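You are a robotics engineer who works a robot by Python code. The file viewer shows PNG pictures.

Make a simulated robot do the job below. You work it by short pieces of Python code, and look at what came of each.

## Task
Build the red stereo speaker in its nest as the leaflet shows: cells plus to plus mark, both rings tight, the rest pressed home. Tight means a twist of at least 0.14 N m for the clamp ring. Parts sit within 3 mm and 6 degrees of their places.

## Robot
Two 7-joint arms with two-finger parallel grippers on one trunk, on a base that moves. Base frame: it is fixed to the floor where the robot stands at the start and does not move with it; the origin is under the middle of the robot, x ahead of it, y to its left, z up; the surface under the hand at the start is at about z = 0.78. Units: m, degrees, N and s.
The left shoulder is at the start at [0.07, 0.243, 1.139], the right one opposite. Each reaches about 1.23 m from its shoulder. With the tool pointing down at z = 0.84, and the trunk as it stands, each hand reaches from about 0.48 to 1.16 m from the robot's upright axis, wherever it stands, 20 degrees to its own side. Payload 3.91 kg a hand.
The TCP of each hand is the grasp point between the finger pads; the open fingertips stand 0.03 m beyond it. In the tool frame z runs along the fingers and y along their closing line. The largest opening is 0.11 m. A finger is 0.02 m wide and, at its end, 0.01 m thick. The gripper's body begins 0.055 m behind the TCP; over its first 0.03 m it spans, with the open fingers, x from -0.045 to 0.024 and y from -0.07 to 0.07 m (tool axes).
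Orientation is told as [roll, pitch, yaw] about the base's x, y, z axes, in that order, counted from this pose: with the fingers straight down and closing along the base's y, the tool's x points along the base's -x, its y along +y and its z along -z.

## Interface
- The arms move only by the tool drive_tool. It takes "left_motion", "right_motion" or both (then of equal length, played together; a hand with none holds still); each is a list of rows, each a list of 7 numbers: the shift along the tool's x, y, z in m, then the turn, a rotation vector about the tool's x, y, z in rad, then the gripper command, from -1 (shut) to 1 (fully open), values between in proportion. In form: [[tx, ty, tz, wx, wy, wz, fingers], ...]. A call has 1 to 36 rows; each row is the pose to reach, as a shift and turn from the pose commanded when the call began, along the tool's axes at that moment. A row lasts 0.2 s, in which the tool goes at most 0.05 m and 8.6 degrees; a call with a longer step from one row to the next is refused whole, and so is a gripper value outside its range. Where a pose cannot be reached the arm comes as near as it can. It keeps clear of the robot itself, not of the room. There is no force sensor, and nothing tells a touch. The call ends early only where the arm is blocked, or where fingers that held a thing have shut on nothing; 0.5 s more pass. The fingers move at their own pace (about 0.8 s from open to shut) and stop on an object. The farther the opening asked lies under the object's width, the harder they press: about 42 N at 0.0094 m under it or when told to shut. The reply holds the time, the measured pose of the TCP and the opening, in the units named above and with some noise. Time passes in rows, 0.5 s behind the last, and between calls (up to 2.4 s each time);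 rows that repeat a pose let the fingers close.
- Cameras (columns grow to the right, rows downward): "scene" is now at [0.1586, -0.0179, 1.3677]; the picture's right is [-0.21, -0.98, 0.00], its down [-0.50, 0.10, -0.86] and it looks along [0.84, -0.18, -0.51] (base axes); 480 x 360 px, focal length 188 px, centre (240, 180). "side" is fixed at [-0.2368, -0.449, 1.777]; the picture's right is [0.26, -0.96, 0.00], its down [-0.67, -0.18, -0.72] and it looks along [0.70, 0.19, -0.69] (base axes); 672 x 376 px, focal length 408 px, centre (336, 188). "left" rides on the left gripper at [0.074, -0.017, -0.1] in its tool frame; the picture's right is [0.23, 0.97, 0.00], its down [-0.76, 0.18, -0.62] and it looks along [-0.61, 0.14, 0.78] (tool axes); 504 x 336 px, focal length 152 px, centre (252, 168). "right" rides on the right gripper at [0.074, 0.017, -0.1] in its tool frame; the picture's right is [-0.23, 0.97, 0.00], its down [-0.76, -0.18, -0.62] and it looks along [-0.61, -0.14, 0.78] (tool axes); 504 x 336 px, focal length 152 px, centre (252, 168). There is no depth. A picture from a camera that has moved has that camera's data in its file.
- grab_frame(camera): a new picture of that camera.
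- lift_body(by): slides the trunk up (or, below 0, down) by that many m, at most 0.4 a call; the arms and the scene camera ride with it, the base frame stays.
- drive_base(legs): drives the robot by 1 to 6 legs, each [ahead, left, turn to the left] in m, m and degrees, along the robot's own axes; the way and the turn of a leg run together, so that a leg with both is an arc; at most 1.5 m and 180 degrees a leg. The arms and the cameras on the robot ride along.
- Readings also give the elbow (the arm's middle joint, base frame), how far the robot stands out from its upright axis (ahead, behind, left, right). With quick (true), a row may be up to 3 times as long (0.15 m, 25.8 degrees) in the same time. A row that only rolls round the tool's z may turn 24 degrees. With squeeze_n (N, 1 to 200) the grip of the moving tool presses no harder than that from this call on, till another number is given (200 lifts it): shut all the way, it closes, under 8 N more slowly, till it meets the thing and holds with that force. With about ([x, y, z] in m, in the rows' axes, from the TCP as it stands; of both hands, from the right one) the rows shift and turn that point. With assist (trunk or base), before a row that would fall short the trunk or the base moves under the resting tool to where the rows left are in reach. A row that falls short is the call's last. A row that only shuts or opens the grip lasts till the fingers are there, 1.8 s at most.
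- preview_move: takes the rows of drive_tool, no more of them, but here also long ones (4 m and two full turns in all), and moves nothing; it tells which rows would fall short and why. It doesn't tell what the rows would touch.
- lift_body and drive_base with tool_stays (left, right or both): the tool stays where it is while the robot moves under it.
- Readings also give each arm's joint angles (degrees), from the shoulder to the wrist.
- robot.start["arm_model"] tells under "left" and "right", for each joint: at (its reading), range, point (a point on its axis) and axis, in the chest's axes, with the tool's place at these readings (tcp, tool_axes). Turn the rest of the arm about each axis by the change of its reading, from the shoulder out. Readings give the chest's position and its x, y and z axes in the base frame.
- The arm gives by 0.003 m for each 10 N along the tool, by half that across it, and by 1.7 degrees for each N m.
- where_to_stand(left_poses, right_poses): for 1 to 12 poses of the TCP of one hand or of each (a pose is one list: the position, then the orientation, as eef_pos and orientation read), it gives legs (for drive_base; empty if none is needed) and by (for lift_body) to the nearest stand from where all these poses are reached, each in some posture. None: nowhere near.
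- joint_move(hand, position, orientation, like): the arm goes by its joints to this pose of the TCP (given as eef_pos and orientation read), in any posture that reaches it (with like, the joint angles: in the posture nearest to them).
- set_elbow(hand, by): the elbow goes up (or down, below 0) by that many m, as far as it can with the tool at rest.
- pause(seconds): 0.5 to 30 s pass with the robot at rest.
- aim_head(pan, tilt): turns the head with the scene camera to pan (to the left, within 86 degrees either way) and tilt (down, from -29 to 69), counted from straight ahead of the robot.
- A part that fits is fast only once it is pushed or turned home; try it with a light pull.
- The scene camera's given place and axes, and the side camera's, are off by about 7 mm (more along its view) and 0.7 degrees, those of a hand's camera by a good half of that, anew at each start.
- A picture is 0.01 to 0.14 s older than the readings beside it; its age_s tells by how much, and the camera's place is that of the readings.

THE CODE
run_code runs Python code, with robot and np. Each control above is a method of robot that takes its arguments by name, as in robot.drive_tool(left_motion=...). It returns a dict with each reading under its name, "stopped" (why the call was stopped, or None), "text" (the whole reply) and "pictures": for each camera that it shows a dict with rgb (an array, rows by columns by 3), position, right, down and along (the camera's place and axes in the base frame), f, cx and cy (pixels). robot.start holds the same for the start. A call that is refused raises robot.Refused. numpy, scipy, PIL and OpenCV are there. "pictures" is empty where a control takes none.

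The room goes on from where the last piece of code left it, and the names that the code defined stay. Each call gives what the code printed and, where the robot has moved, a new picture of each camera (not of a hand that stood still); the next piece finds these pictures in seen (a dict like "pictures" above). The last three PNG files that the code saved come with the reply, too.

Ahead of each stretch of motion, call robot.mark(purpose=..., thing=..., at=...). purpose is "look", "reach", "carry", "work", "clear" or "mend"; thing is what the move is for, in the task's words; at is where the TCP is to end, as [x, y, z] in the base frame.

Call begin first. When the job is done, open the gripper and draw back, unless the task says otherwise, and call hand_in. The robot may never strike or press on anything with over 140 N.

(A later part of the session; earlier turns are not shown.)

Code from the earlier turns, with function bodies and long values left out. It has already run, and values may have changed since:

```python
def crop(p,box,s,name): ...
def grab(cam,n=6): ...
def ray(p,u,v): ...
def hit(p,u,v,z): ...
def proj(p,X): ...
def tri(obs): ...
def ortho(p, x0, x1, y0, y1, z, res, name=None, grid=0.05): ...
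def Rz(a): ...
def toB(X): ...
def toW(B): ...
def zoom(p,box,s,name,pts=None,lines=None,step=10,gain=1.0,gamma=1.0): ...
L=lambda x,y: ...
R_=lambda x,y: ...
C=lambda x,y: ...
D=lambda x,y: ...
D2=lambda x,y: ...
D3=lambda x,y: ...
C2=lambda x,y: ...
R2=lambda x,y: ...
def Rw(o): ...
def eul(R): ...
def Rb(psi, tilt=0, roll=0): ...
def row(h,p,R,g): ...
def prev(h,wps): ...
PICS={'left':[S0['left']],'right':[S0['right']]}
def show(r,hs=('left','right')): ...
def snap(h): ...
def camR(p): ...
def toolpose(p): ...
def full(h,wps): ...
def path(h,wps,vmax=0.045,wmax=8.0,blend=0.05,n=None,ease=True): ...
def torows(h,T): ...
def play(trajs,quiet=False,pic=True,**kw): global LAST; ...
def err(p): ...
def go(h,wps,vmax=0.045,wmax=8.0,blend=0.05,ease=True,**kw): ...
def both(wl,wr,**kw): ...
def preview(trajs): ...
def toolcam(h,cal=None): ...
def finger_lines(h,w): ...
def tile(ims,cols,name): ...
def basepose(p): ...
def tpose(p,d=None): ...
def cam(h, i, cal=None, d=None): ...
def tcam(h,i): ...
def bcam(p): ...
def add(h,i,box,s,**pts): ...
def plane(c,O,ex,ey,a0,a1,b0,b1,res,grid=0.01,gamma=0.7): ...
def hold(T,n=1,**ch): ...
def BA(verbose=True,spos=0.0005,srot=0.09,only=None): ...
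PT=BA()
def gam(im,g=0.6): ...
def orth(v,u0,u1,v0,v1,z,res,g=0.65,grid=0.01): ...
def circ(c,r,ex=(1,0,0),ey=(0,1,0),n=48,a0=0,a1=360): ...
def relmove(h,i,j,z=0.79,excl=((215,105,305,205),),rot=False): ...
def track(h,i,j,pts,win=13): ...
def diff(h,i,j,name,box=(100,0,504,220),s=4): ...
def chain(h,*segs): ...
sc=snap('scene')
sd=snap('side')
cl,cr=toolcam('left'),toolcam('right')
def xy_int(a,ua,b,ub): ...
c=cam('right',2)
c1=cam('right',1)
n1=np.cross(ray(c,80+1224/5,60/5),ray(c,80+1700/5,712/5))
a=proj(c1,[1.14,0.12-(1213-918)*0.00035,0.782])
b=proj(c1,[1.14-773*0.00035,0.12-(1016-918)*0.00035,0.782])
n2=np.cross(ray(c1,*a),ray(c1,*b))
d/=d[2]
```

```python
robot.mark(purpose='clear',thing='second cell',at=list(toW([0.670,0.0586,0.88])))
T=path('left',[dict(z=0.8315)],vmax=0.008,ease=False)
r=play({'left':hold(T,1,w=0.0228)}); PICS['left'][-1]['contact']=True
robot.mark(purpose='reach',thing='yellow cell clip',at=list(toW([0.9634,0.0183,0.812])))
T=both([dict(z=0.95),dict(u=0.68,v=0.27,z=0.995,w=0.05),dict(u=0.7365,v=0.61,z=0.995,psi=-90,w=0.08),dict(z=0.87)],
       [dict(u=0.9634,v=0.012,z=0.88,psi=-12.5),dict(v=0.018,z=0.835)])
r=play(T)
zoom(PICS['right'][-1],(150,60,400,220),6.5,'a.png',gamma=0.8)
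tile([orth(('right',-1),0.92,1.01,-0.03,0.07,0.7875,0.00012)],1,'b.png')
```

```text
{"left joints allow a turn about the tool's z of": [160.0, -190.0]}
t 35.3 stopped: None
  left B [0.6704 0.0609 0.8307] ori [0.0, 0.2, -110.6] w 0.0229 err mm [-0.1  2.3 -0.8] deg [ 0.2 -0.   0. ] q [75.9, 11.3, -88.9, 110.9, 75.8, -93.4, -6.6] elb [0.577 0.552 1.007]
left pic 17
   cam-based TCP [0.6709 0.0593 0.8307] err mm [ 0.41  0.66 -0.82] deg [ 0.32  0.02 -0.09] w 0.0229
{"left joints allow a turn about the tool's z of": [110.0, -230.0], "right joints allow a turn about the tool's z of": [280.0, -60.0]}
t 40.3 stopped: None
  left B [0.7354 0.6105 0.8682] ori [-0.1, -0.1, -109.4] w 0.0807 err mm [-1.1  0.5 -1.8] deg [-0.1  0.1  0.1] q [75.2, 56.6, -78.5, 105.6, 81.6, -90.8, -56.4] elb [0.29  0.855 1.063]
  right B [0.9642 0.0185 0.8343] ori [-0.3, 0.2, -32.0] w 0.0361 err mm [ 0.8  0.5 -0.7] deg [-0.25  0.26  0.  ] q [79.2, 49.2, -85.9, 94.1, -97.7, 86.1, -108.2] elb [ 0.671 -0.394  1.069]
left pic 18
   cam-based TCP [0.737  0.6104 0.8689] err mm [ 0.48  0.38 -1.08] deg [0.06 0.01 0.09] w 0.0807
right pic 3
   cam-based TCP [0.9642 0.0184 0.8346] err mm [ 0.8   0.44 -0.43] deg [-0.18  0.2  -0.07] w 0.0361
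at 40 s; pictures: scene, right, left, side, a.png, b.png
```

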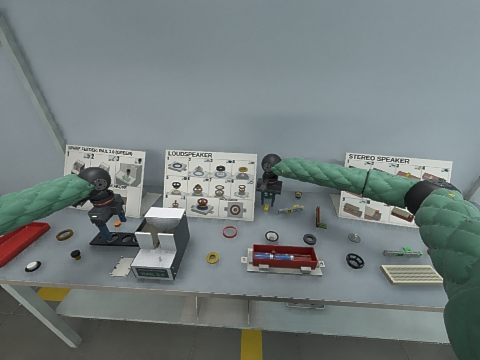

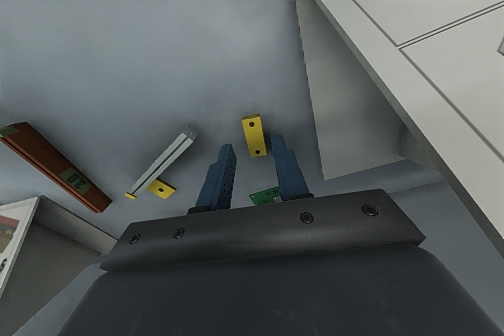

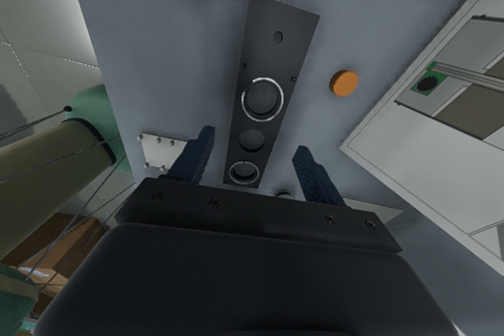

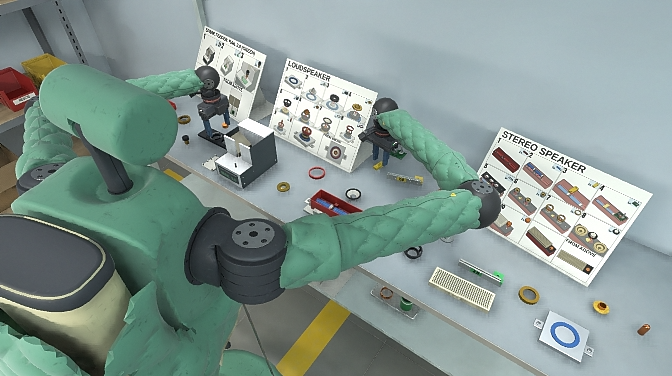

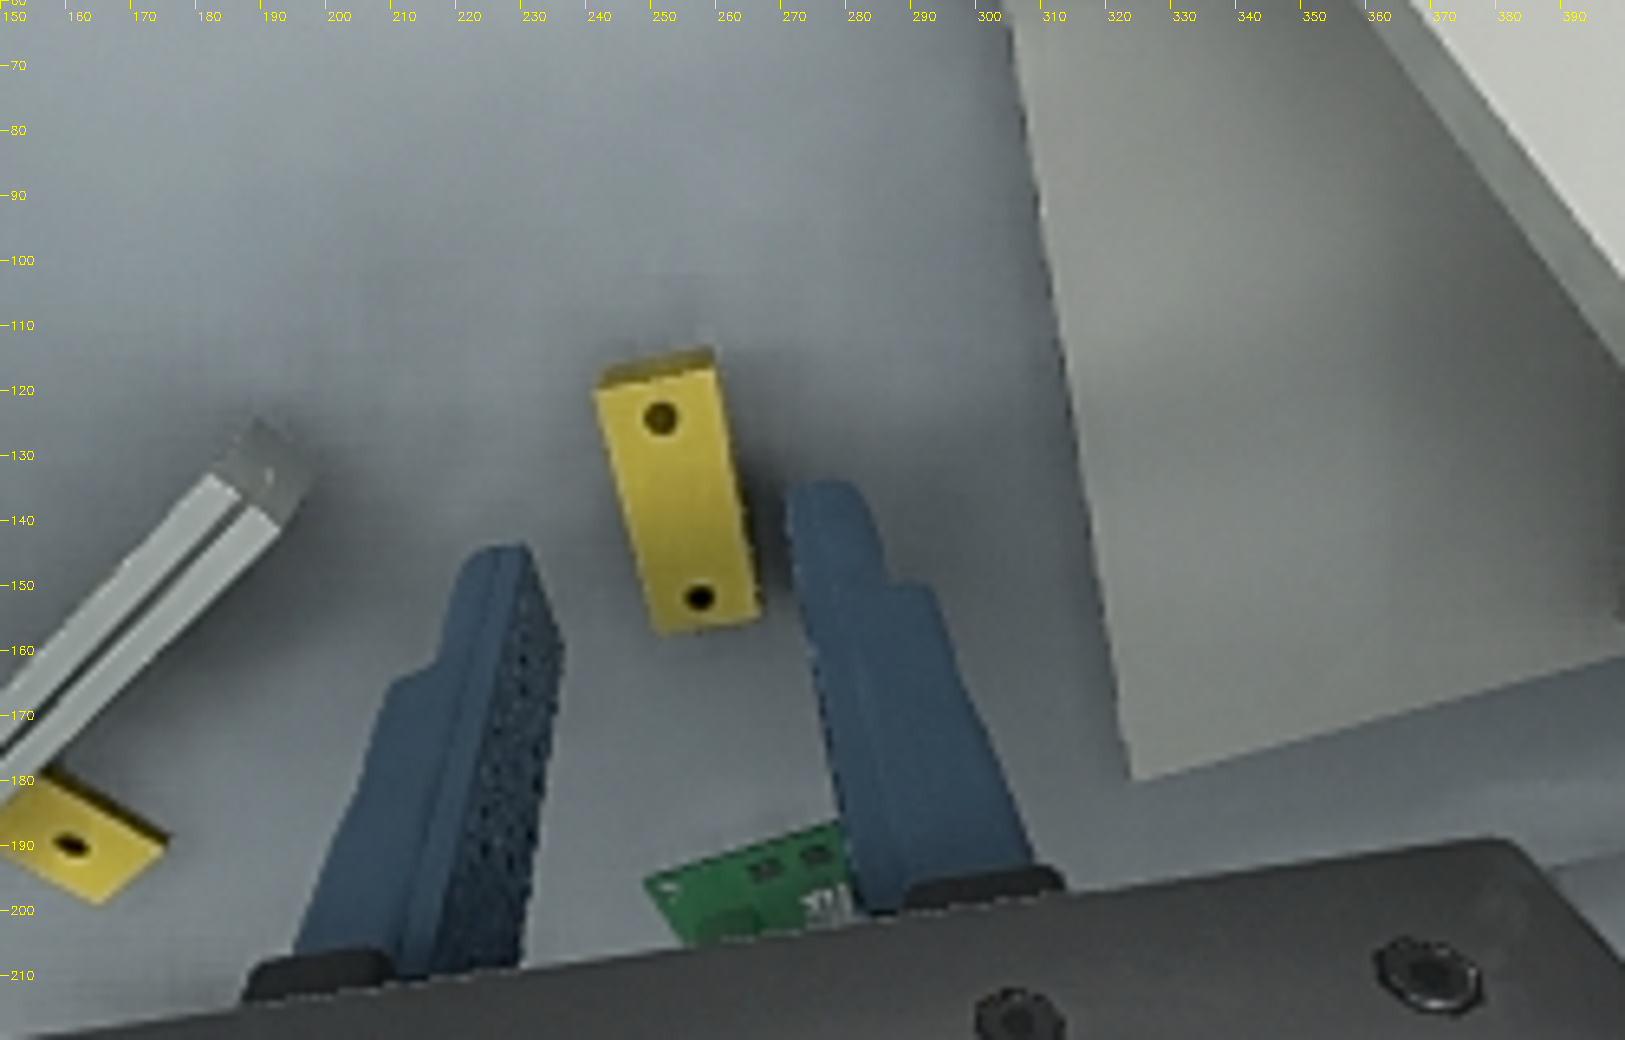

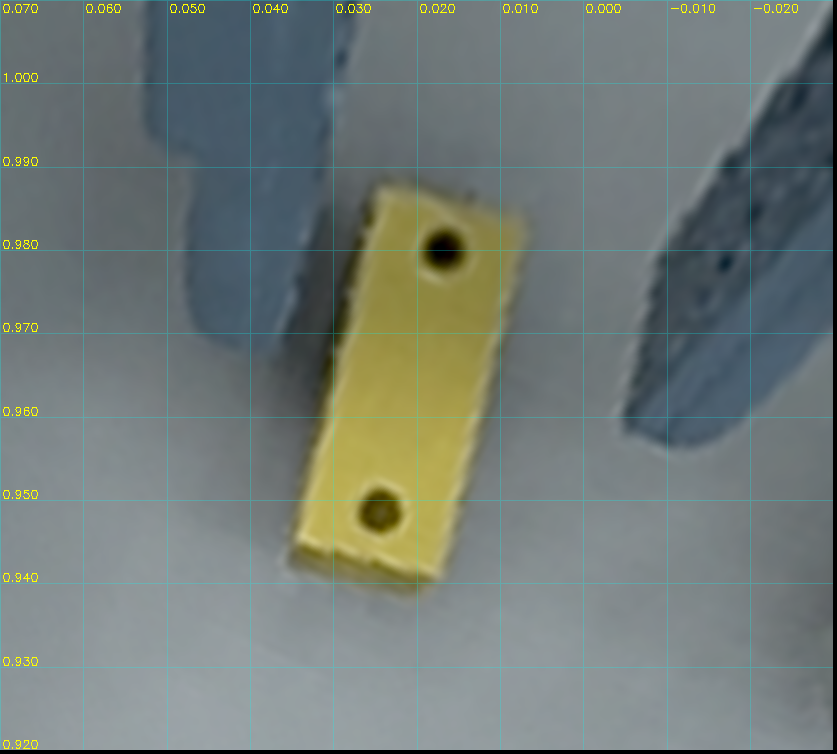

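```python
add('right',3,(150,60),6.5,cl1=(661,418),cl2=(700,598),l5=(1132,780),yh=(71,845),rl1=(214,474),rl2=(280,528))
add('right',2,(80,0),5,l5=(1281,741),yh=(682,787),rl1=(843,549),rl2=(868,579))
r=play({'right':hold(path('right',[dict(z=0.8125,u=0.9631,v=0.0185,psi=-13)],vmax=0.02),1,w=0)})
assert 0.014<r['right_width']<0.02
robot.mark(purpose='carry',thing='yellow cell clip',at=list(toW([0.6692,0.021,0.847])))
r=go('right',[dict(z=0.885,v=0.008),dict(u=0.715,v=0.005,z=0.89,psi=-1.1)])
tile([plane(tcam('right',i),[0,0,0.0243],[0,1,0],[-1,0,0],-0.03,0.03,-0.04,0.04,0.0001) for i in (-2,-1)],2,'a.png')
tile([orth(('right',-1),0.62,0.72,-0.14,0.12,z,0.00015) for z in (0.7927,0.830)],1,'b.png')
zoom(PICS['right'][-1],(60,0,400,180),5,'c.png',gamma=0.7);
```

```text
{"right joints allow a turn about the tool's z of": [280.0, -60.0]}
t 42.2 stopped: None
  right B [0.964  0.0196 0.8126] ori [-0.1, -0.3, -32.5] w 0.0169 err mm [0.9 1.1 0.1] deg [-0.16 -0.27 -0.  ] q [77.8, 49.0, -86.4, 93.8, -99.0, 84.6, -107.6] elb [ 0.668 -0.394  1.063]
right pic 4
   cam-based TCP [0.9634 0.0179 0.8129] err mm [ 0.27 -0.61  0.4 ] deg [-0.21 -0.31  0.01] w 0.0169
{"right joints allow a turn about the tool's z of": [270.0, -70.0]}
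t 44.4 stopped: None
  right B [0.7147 0.0066 0.8893] ori [-0.1, 0.1, -20.6] w 0.0169 err mm [-0.3  1.6 -0.7] deg [-0.1  0.1  0. ] q [79.9, 61.5, -85.3, 129.4, -96.8, 89.8, -96.8] elb [ 0.599 -0.486  1.092]
right pic 5
   cam-based TCP [0.7158 0.0058 0.8905] err mm [0.75 0.79 0.52] deg [-0.24  0.05 -0.05] w 0.0169
at 44 s; pictures: scene, right, side, a.png, b.png, c.png
```

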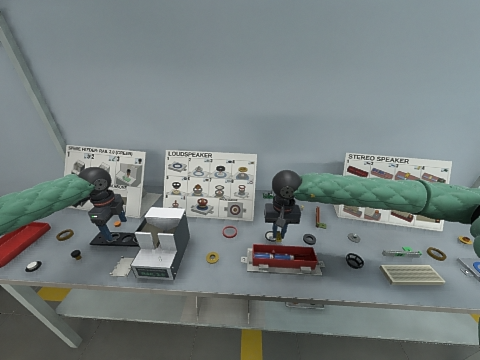

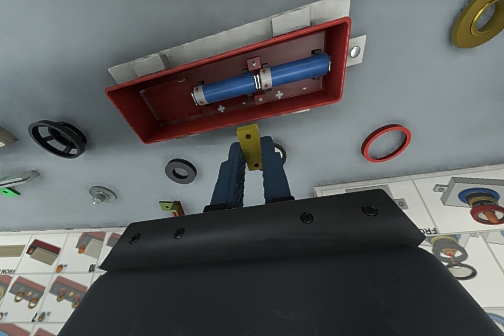

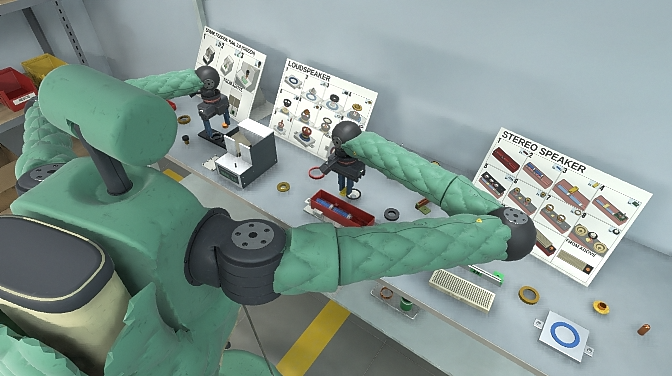

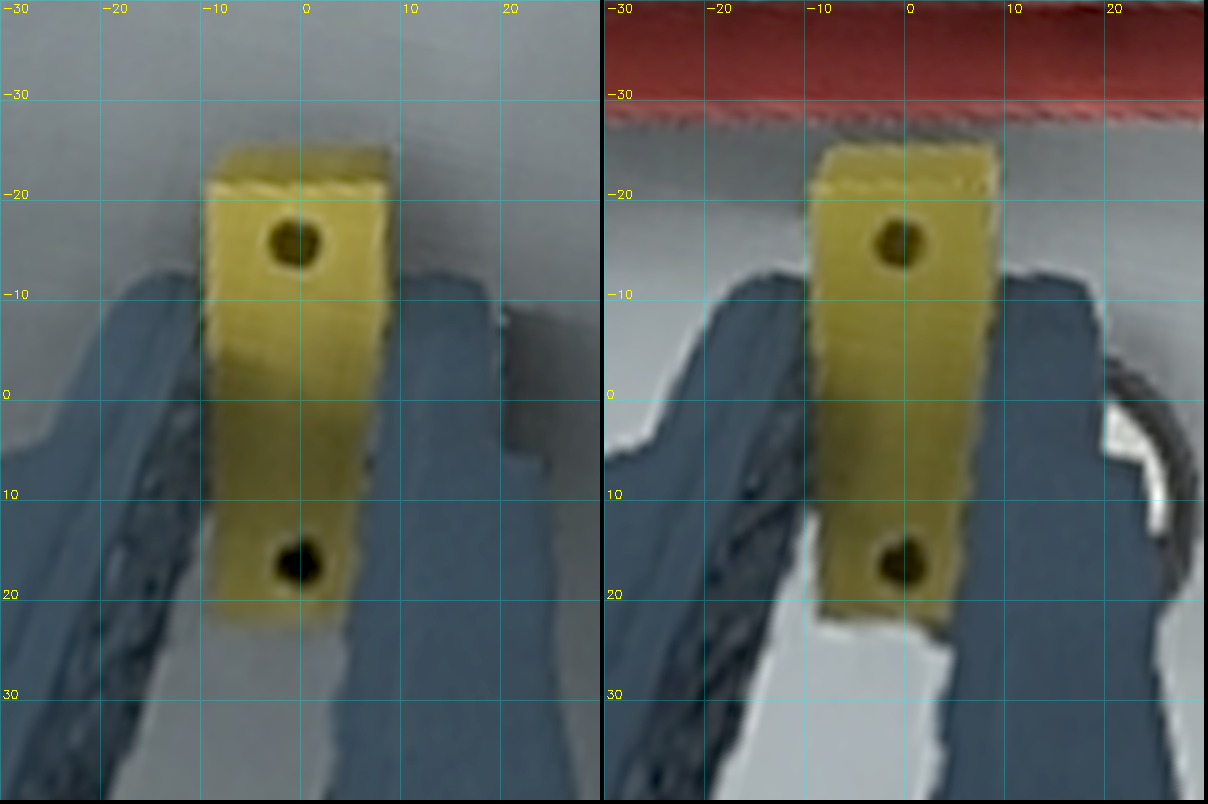

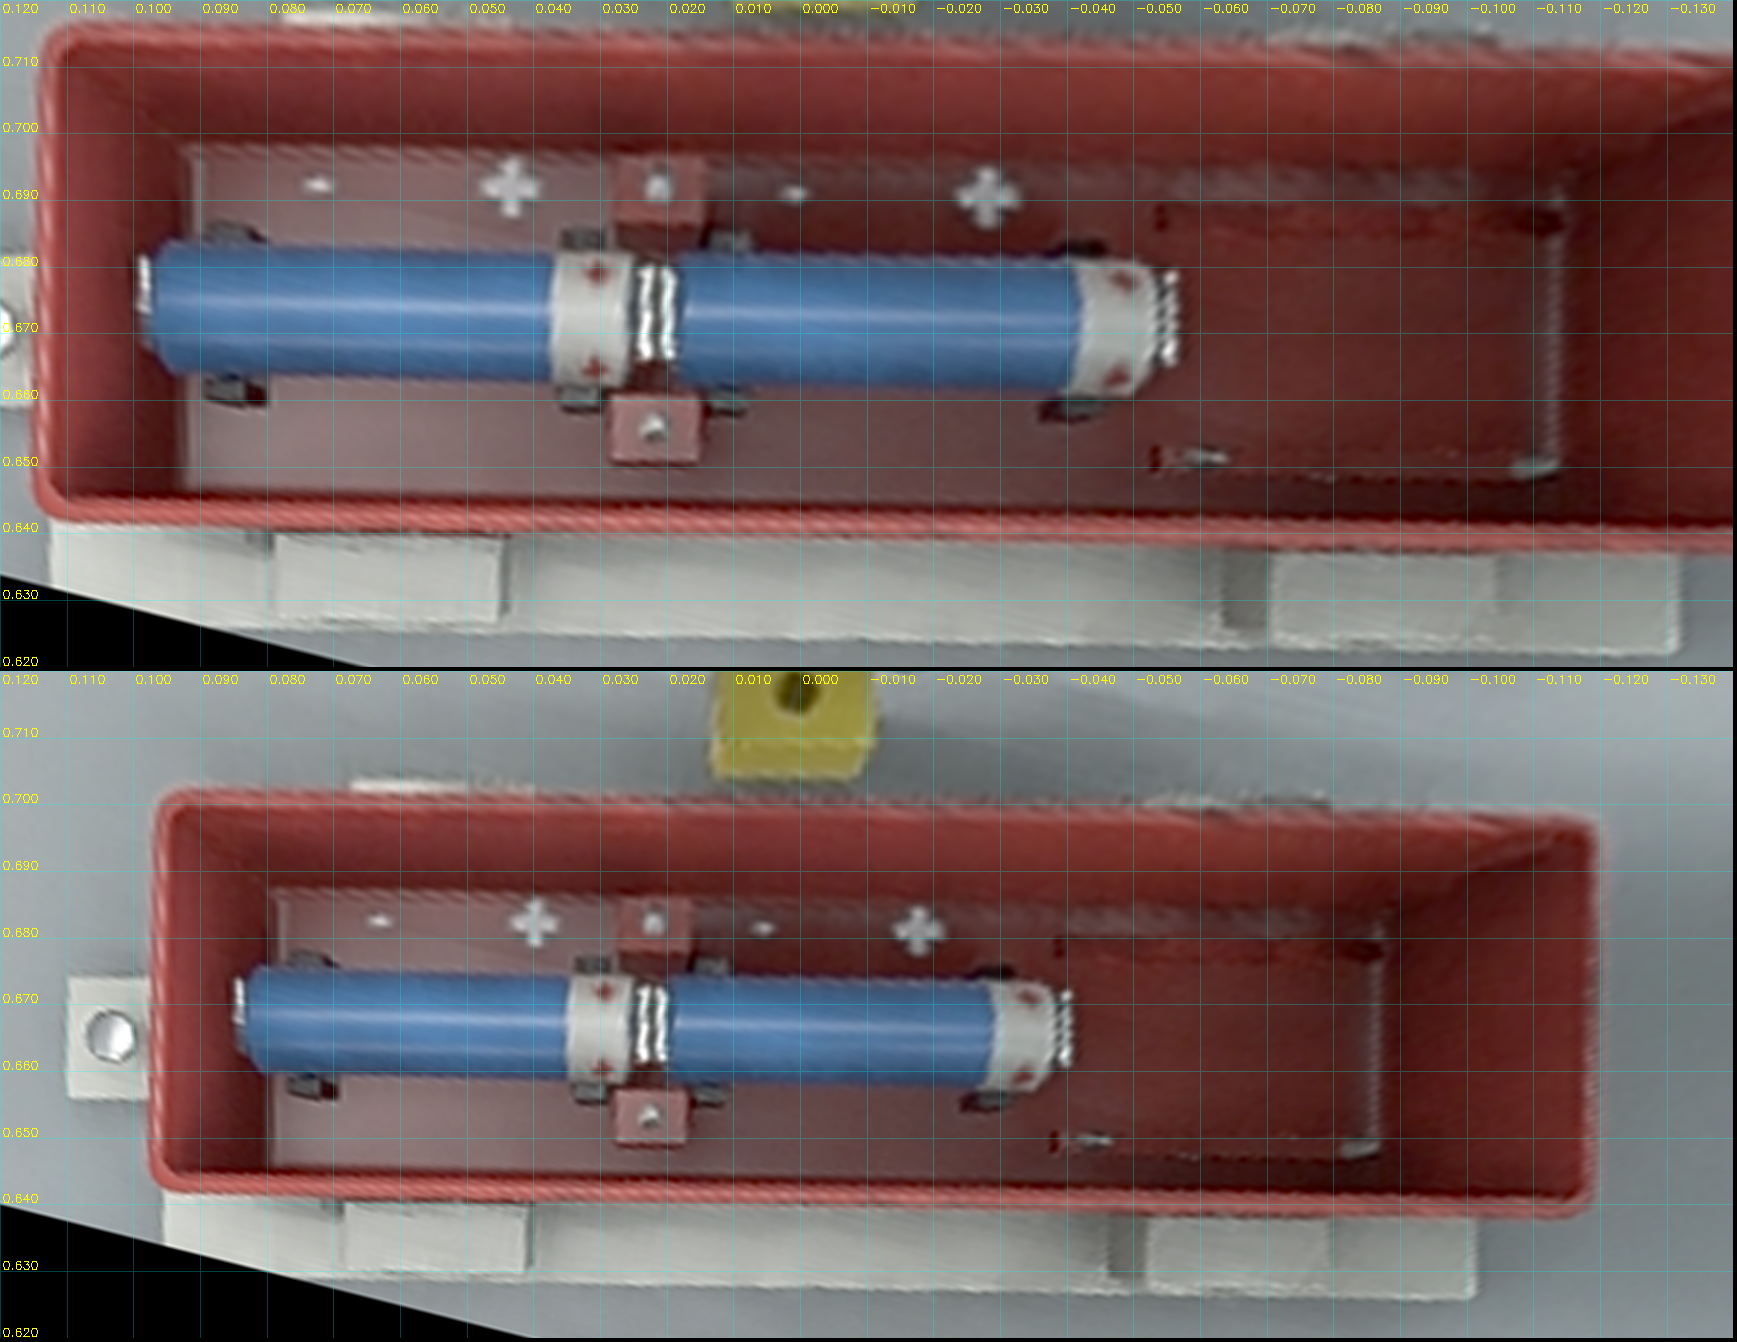

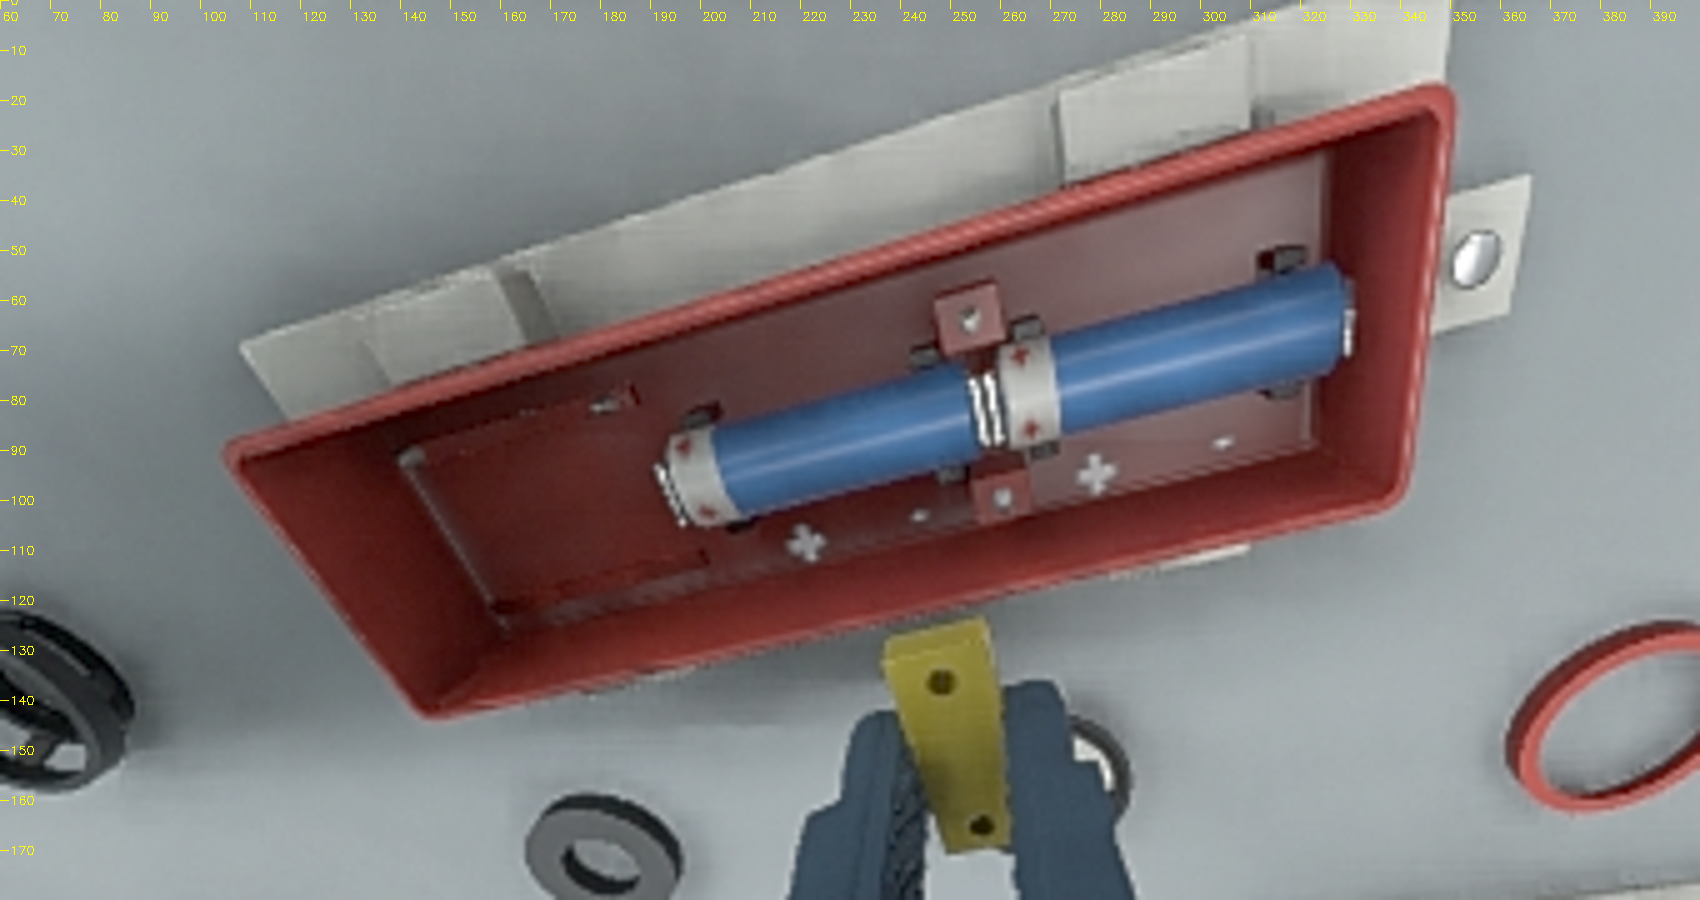

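```python
r=go('right',[dict(u=0.6697,v=0.0207,z=0.878,psi=-1.7),dict(z=0.858)],vmax=0.03,blend=0.01)
tile([orth(('right',-1),0.62,0.72,-0.14,0.12,z,0.00015) for z in (0.7927,0.8315)],1,'b.png')
zoom(PICS['right'][-1],(60,40,400,220),5,'c.png',gamma=0.7);
```

```text
{"right joints allow a turn about the tool's z of": [260.0, -80.0]}
t 45.9 stopped: None
  right B [0.6689 0.0221 0.8563] ori [-0.2, 0.0, -21.1] w 0.0165 err mm [-0.8  1.4 -1.7] deg [-0.2   0.01  0.1 ] q [76.7, 60.3, -86.7, 133.7, -100.9, 88.6, -90.6] elb [ 0.605 -0.477  1.075]
right pic 6
   cam-based TCP [0.6704 0.0218 0.8582] err mm [0.7  1.13 0.21] deg [-0.19  0.04  0.08] w 0.0165
at 46 s; pictures: scene, right, side, b.png, c.png
```

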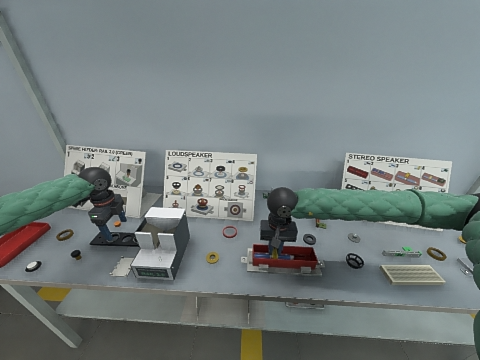

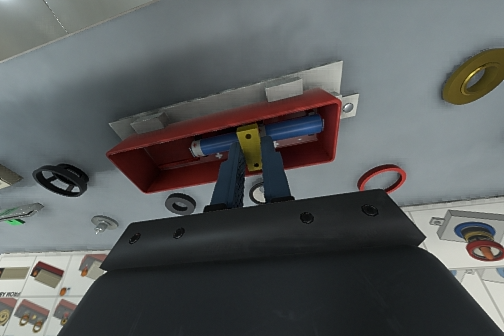

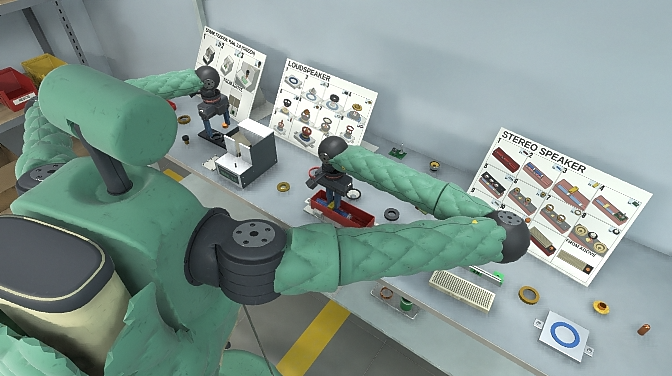

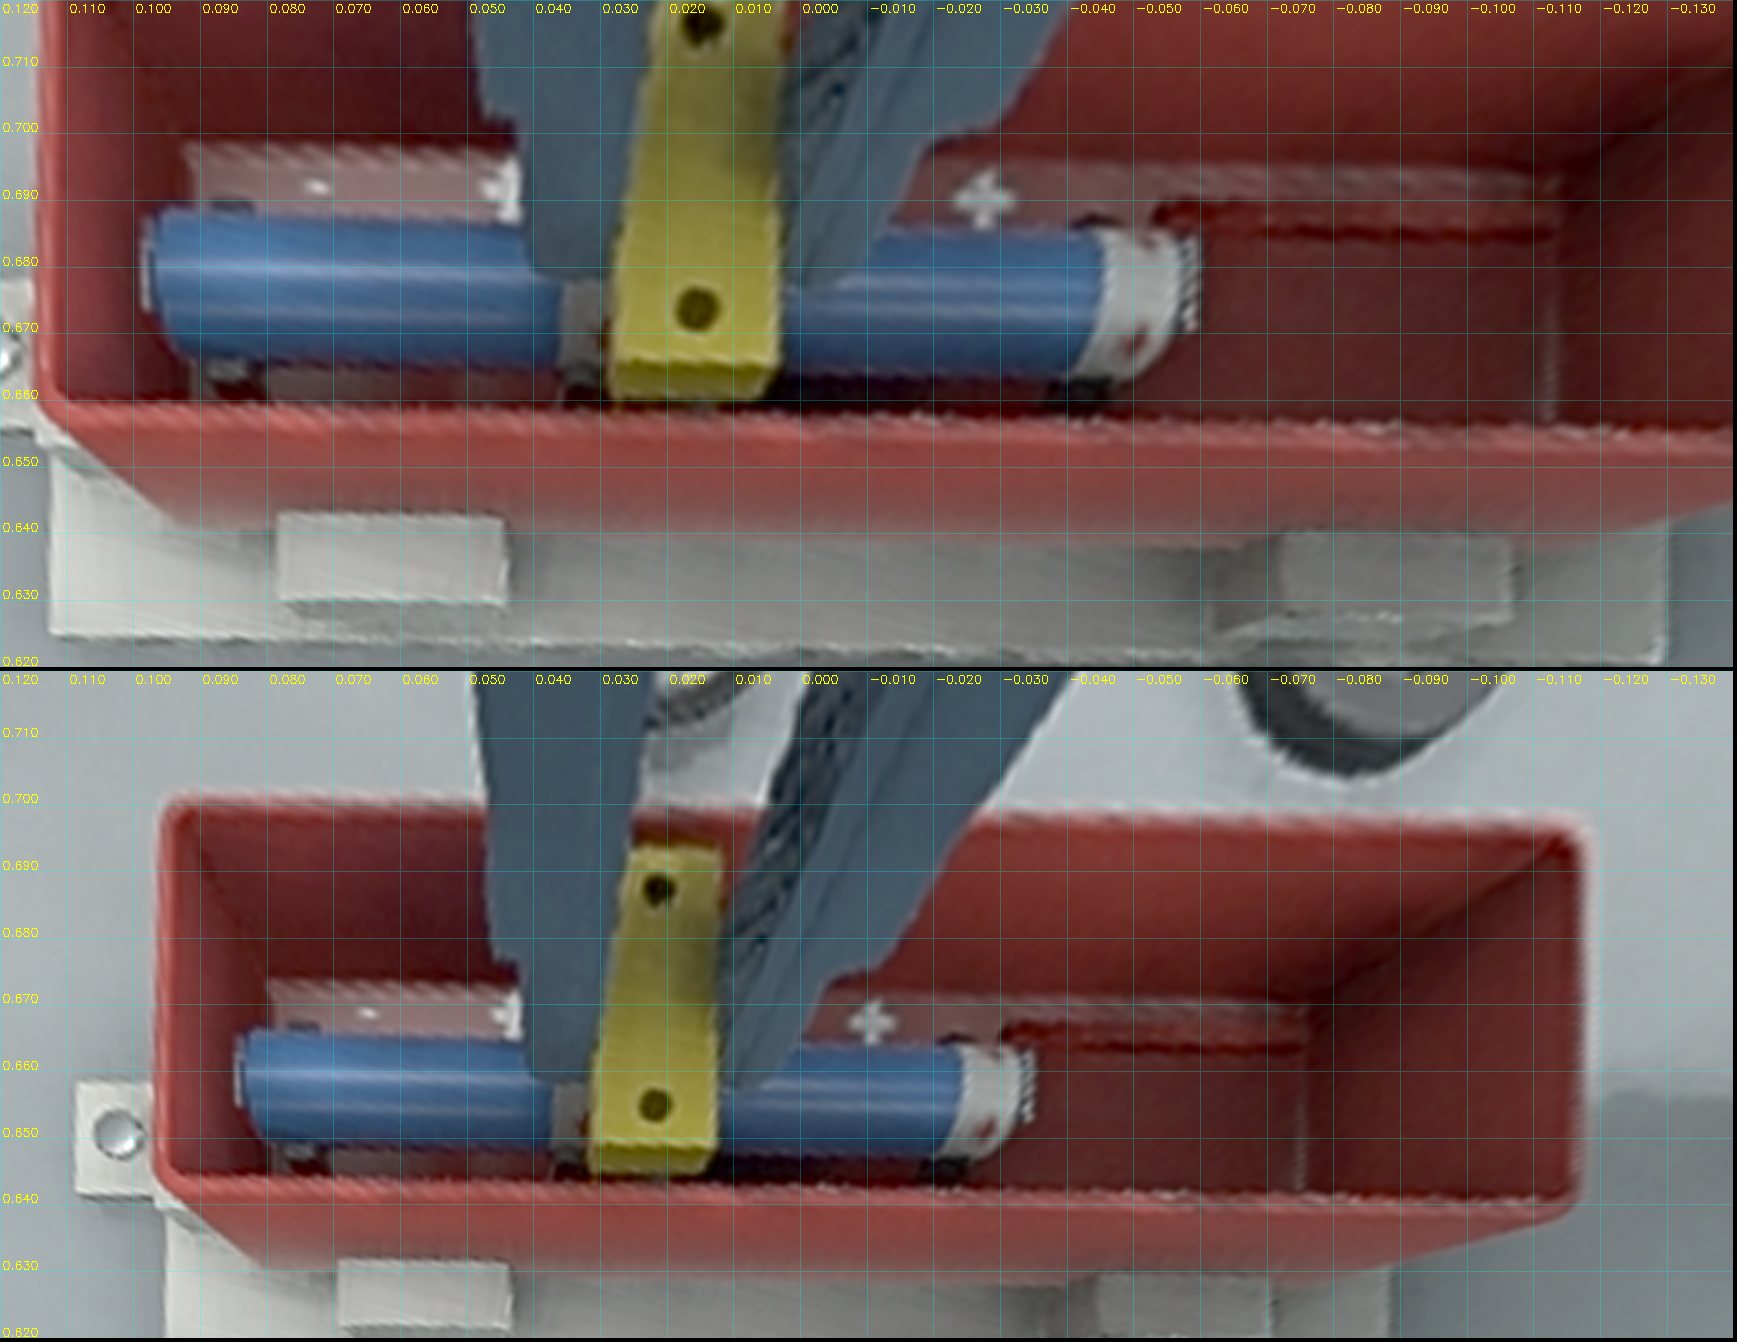

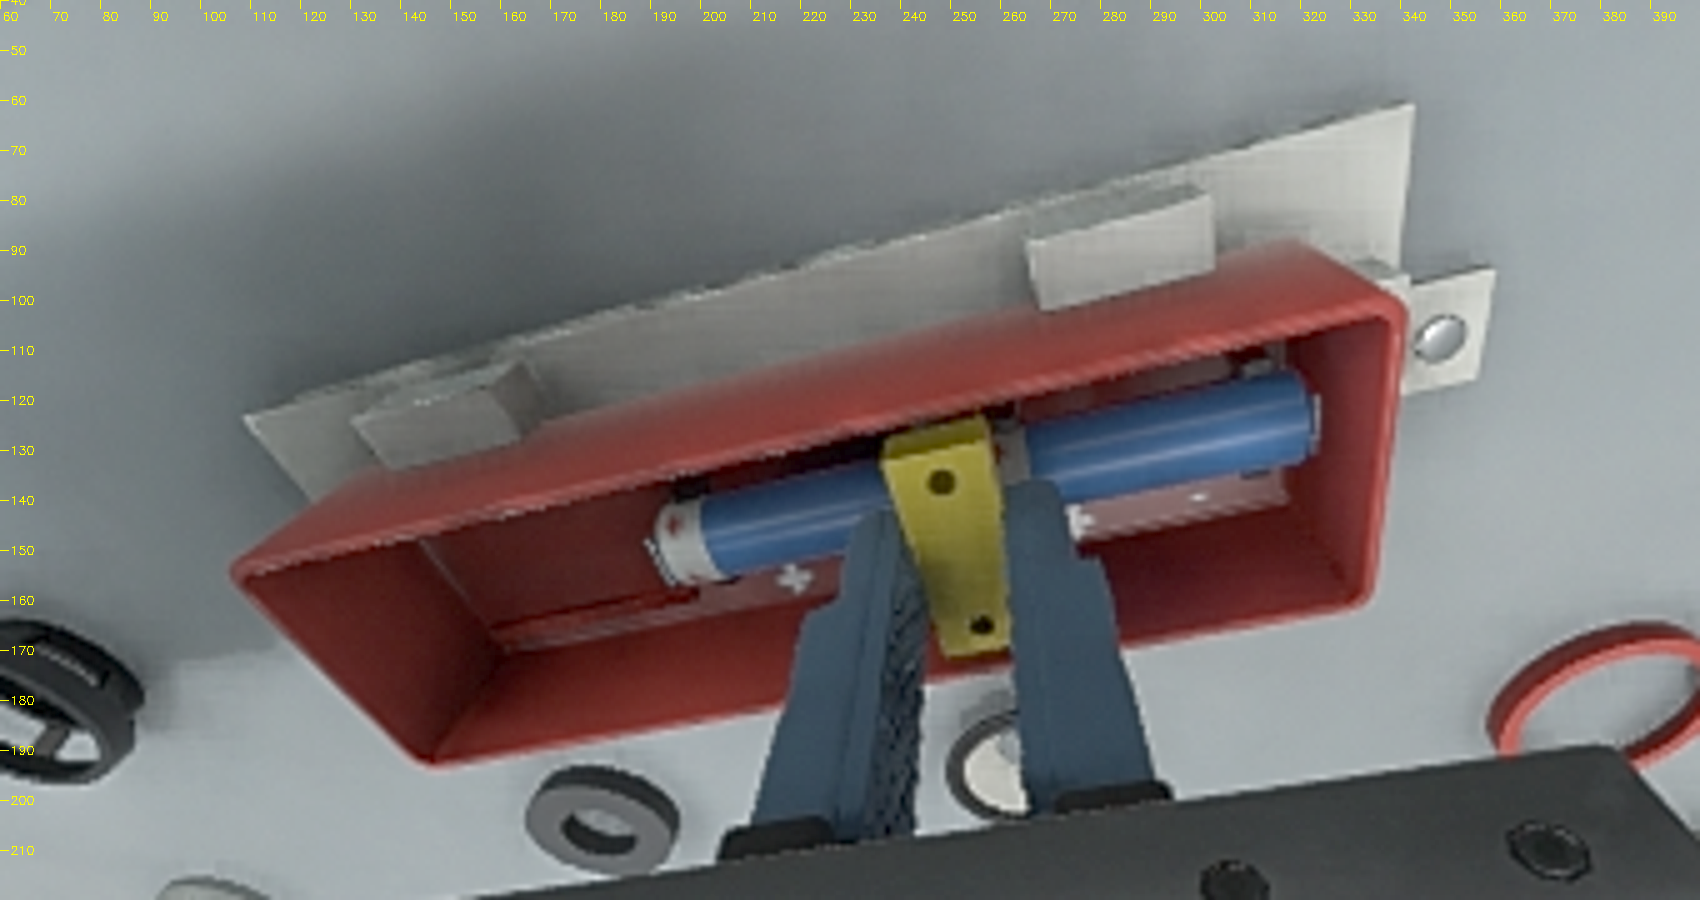

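```python
robot.mark(purpose='work',thing='yellow cell clip',at=list(toW([0.6695,0.021,0.8455])))
r=go('right',[dict(u=0.6695,z=0.8375)],vmax=0.005,ease=False); PICS['right'][-1]['contact']=True
tile([plane(tcam('right',i),[0,0,0.0243],[0,1,0],[-1,0,0],-0.04,0.04,-0.04,0.04,0.0001) for i in (-2,-1)],2,'a.png')
```

```text
{"right joints allow a turn about the tool's z of": [260.0, -80.0]}
t 47.1 stopped: None
  right B [0.6689 0.0215 0.848 ] ori [-0.2, -0.3, -21.0] w 0.0165 err mm [-0.6  0.8 10.5] deg [-0.21 -0.29  0.2 ] q [76.3, 60.1, -87.9, 133.3, -102.3, 87.6, -90.7] elb [ 0.605 -0.478  1.07 ]
right pic 7
   cam-based TCP [0.6702 0.021  0.8476] err mm [ 0.72  0.3  10.12] deg [-0.16 -0.28  0.09] w 0.0165
at 47 s; pictures: scene, right, side, a.png
```

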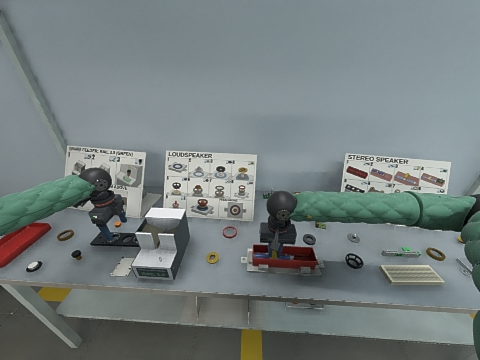

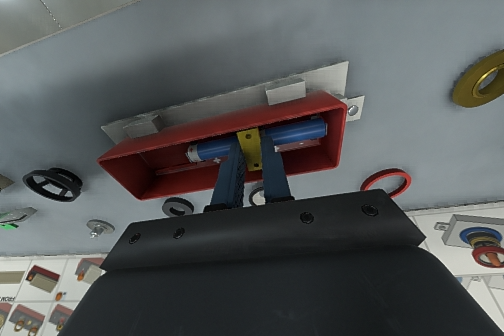

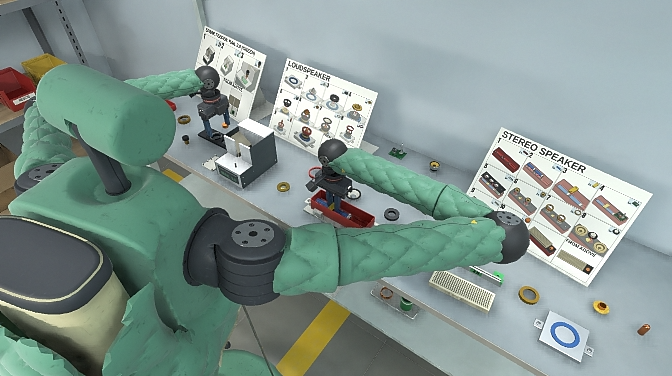

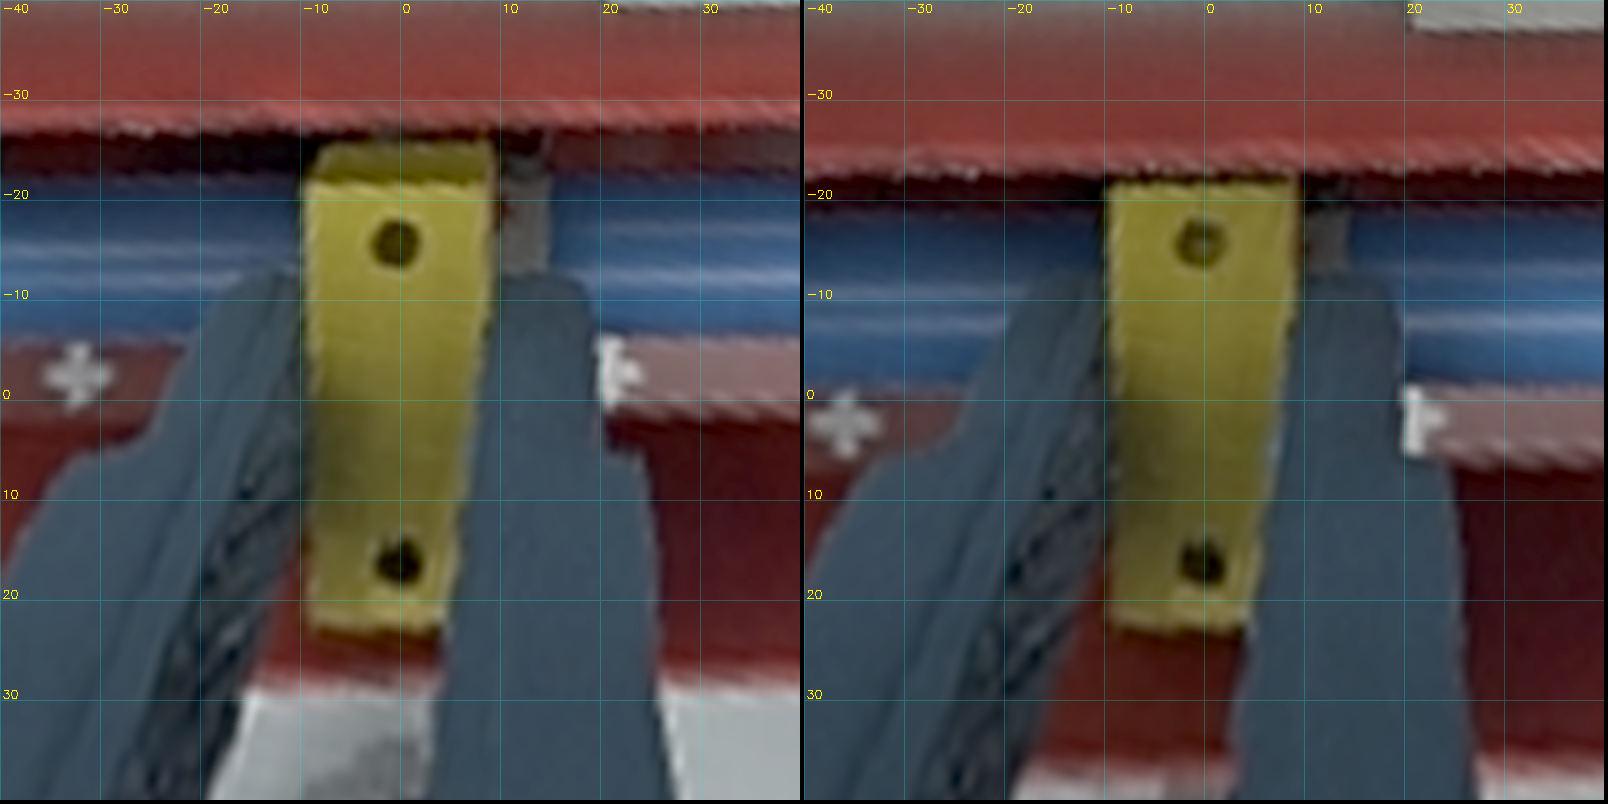

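```python
r=go('right',[dict(z=0.8503)],vmax=0.007,ease=False); PICS['right'][-1]['contact']=True
relmove('right',-2,-1,excl=((95,85,350,205),))
diff('right',-2,-1,'a.png',box=(0,20,504,240),s=3.4);
```

```text
{"right joints allow a turn about the tool's z of": [260.0, -80.0]}
t 48.0 stopped: None
  right B [0.6705 0.0204 0.8486] ori [-0.1, 0.1, -21.1] w 0.0165 err mm [ 1.  -0.3 -1.7] deg [-0.1  0.1  0.1] q [76.4, 60.3, -87.5, 133.5, -101.7, 87.9, -90.7] elb [ 0.605 -0.477  1.072]
right pic 8
   cam-based TCP [0.6712 0.02   0.85  ] err mm [ 1.73 -0.7  -0.31] deg [-0.15  0.12  0.07] w 0.0165
   seen move mm [-0.27 -0.33  2.31] n 44 med res 0.27
at 48 s; pictures: scene, side, a.png
```

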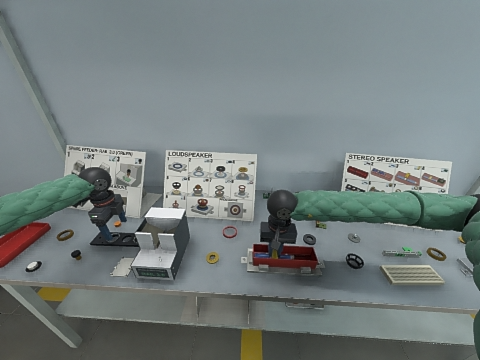

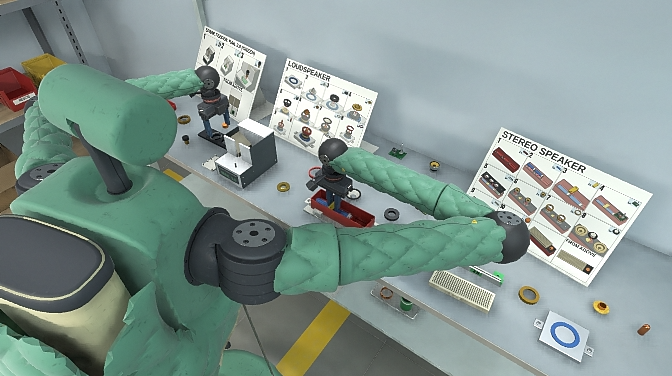

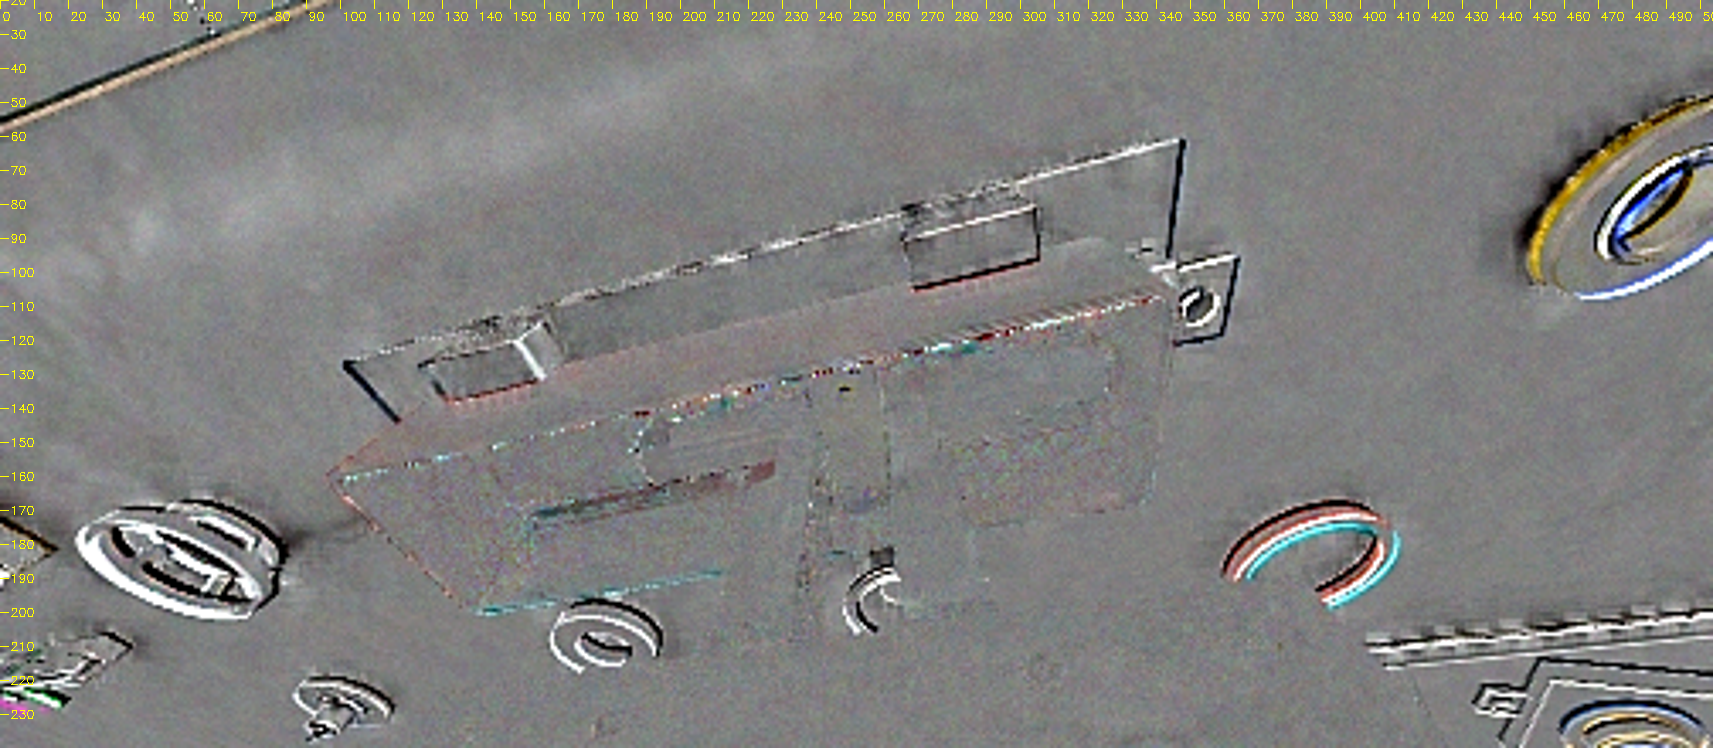

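```python
def look(v,X,half,s,gamma=0.75,lines=None,pts=None,step=10):
    c=cam(*v) if isinstance(v,tuple) else v
    q=proj(c,X).astype(int); box=(int(q[0]-half),int(q[1]-half),int(q[0]+half),int(q[1]+half)); print(v if isinstance(v,tuple) else 'cam',box,s)
    return zoom(c,box,s,None,gamma=gamma,lines=None if lines is None else [proj(c,l) for l in lines],pts=None if pts is None else proj(c,pts),step=step)
Xb=[1.069,0.0,0.80]
tile([look(('left',5),Xb,28,10),look(('left',14),Xb,28,10),look(('left',15),Xb,28,10),look(('right',0),Xb,14,20),look(('right',1),Xb,14,20),look(bcam(snap('side')),Xb,14,20)],3,'a.png')
tile([look(('right',5),[0.668,-0.08,0.797],40,11,0.55),look(('right',6),[0.668,-0.08,0.797],40,11,0.55)],2,'b.png')
```

```text
('left', 5) (438, 160, 494, 216) 10
('left', 14) (440, 174, 496, 230) 10
('left', 15) (466, 193, 522, 249) 10
('right', 0) (193, 160, 221, 188) 20
('right', 1) (187, 142, 215, 170) 20
cam (384, 137, 412, 165) 20
('right', 5) (132, 61, 212, 141) 11
('right', 6) (131, 111, 211, 191) 11
at 48 s; pictures: a.png, b.png
```

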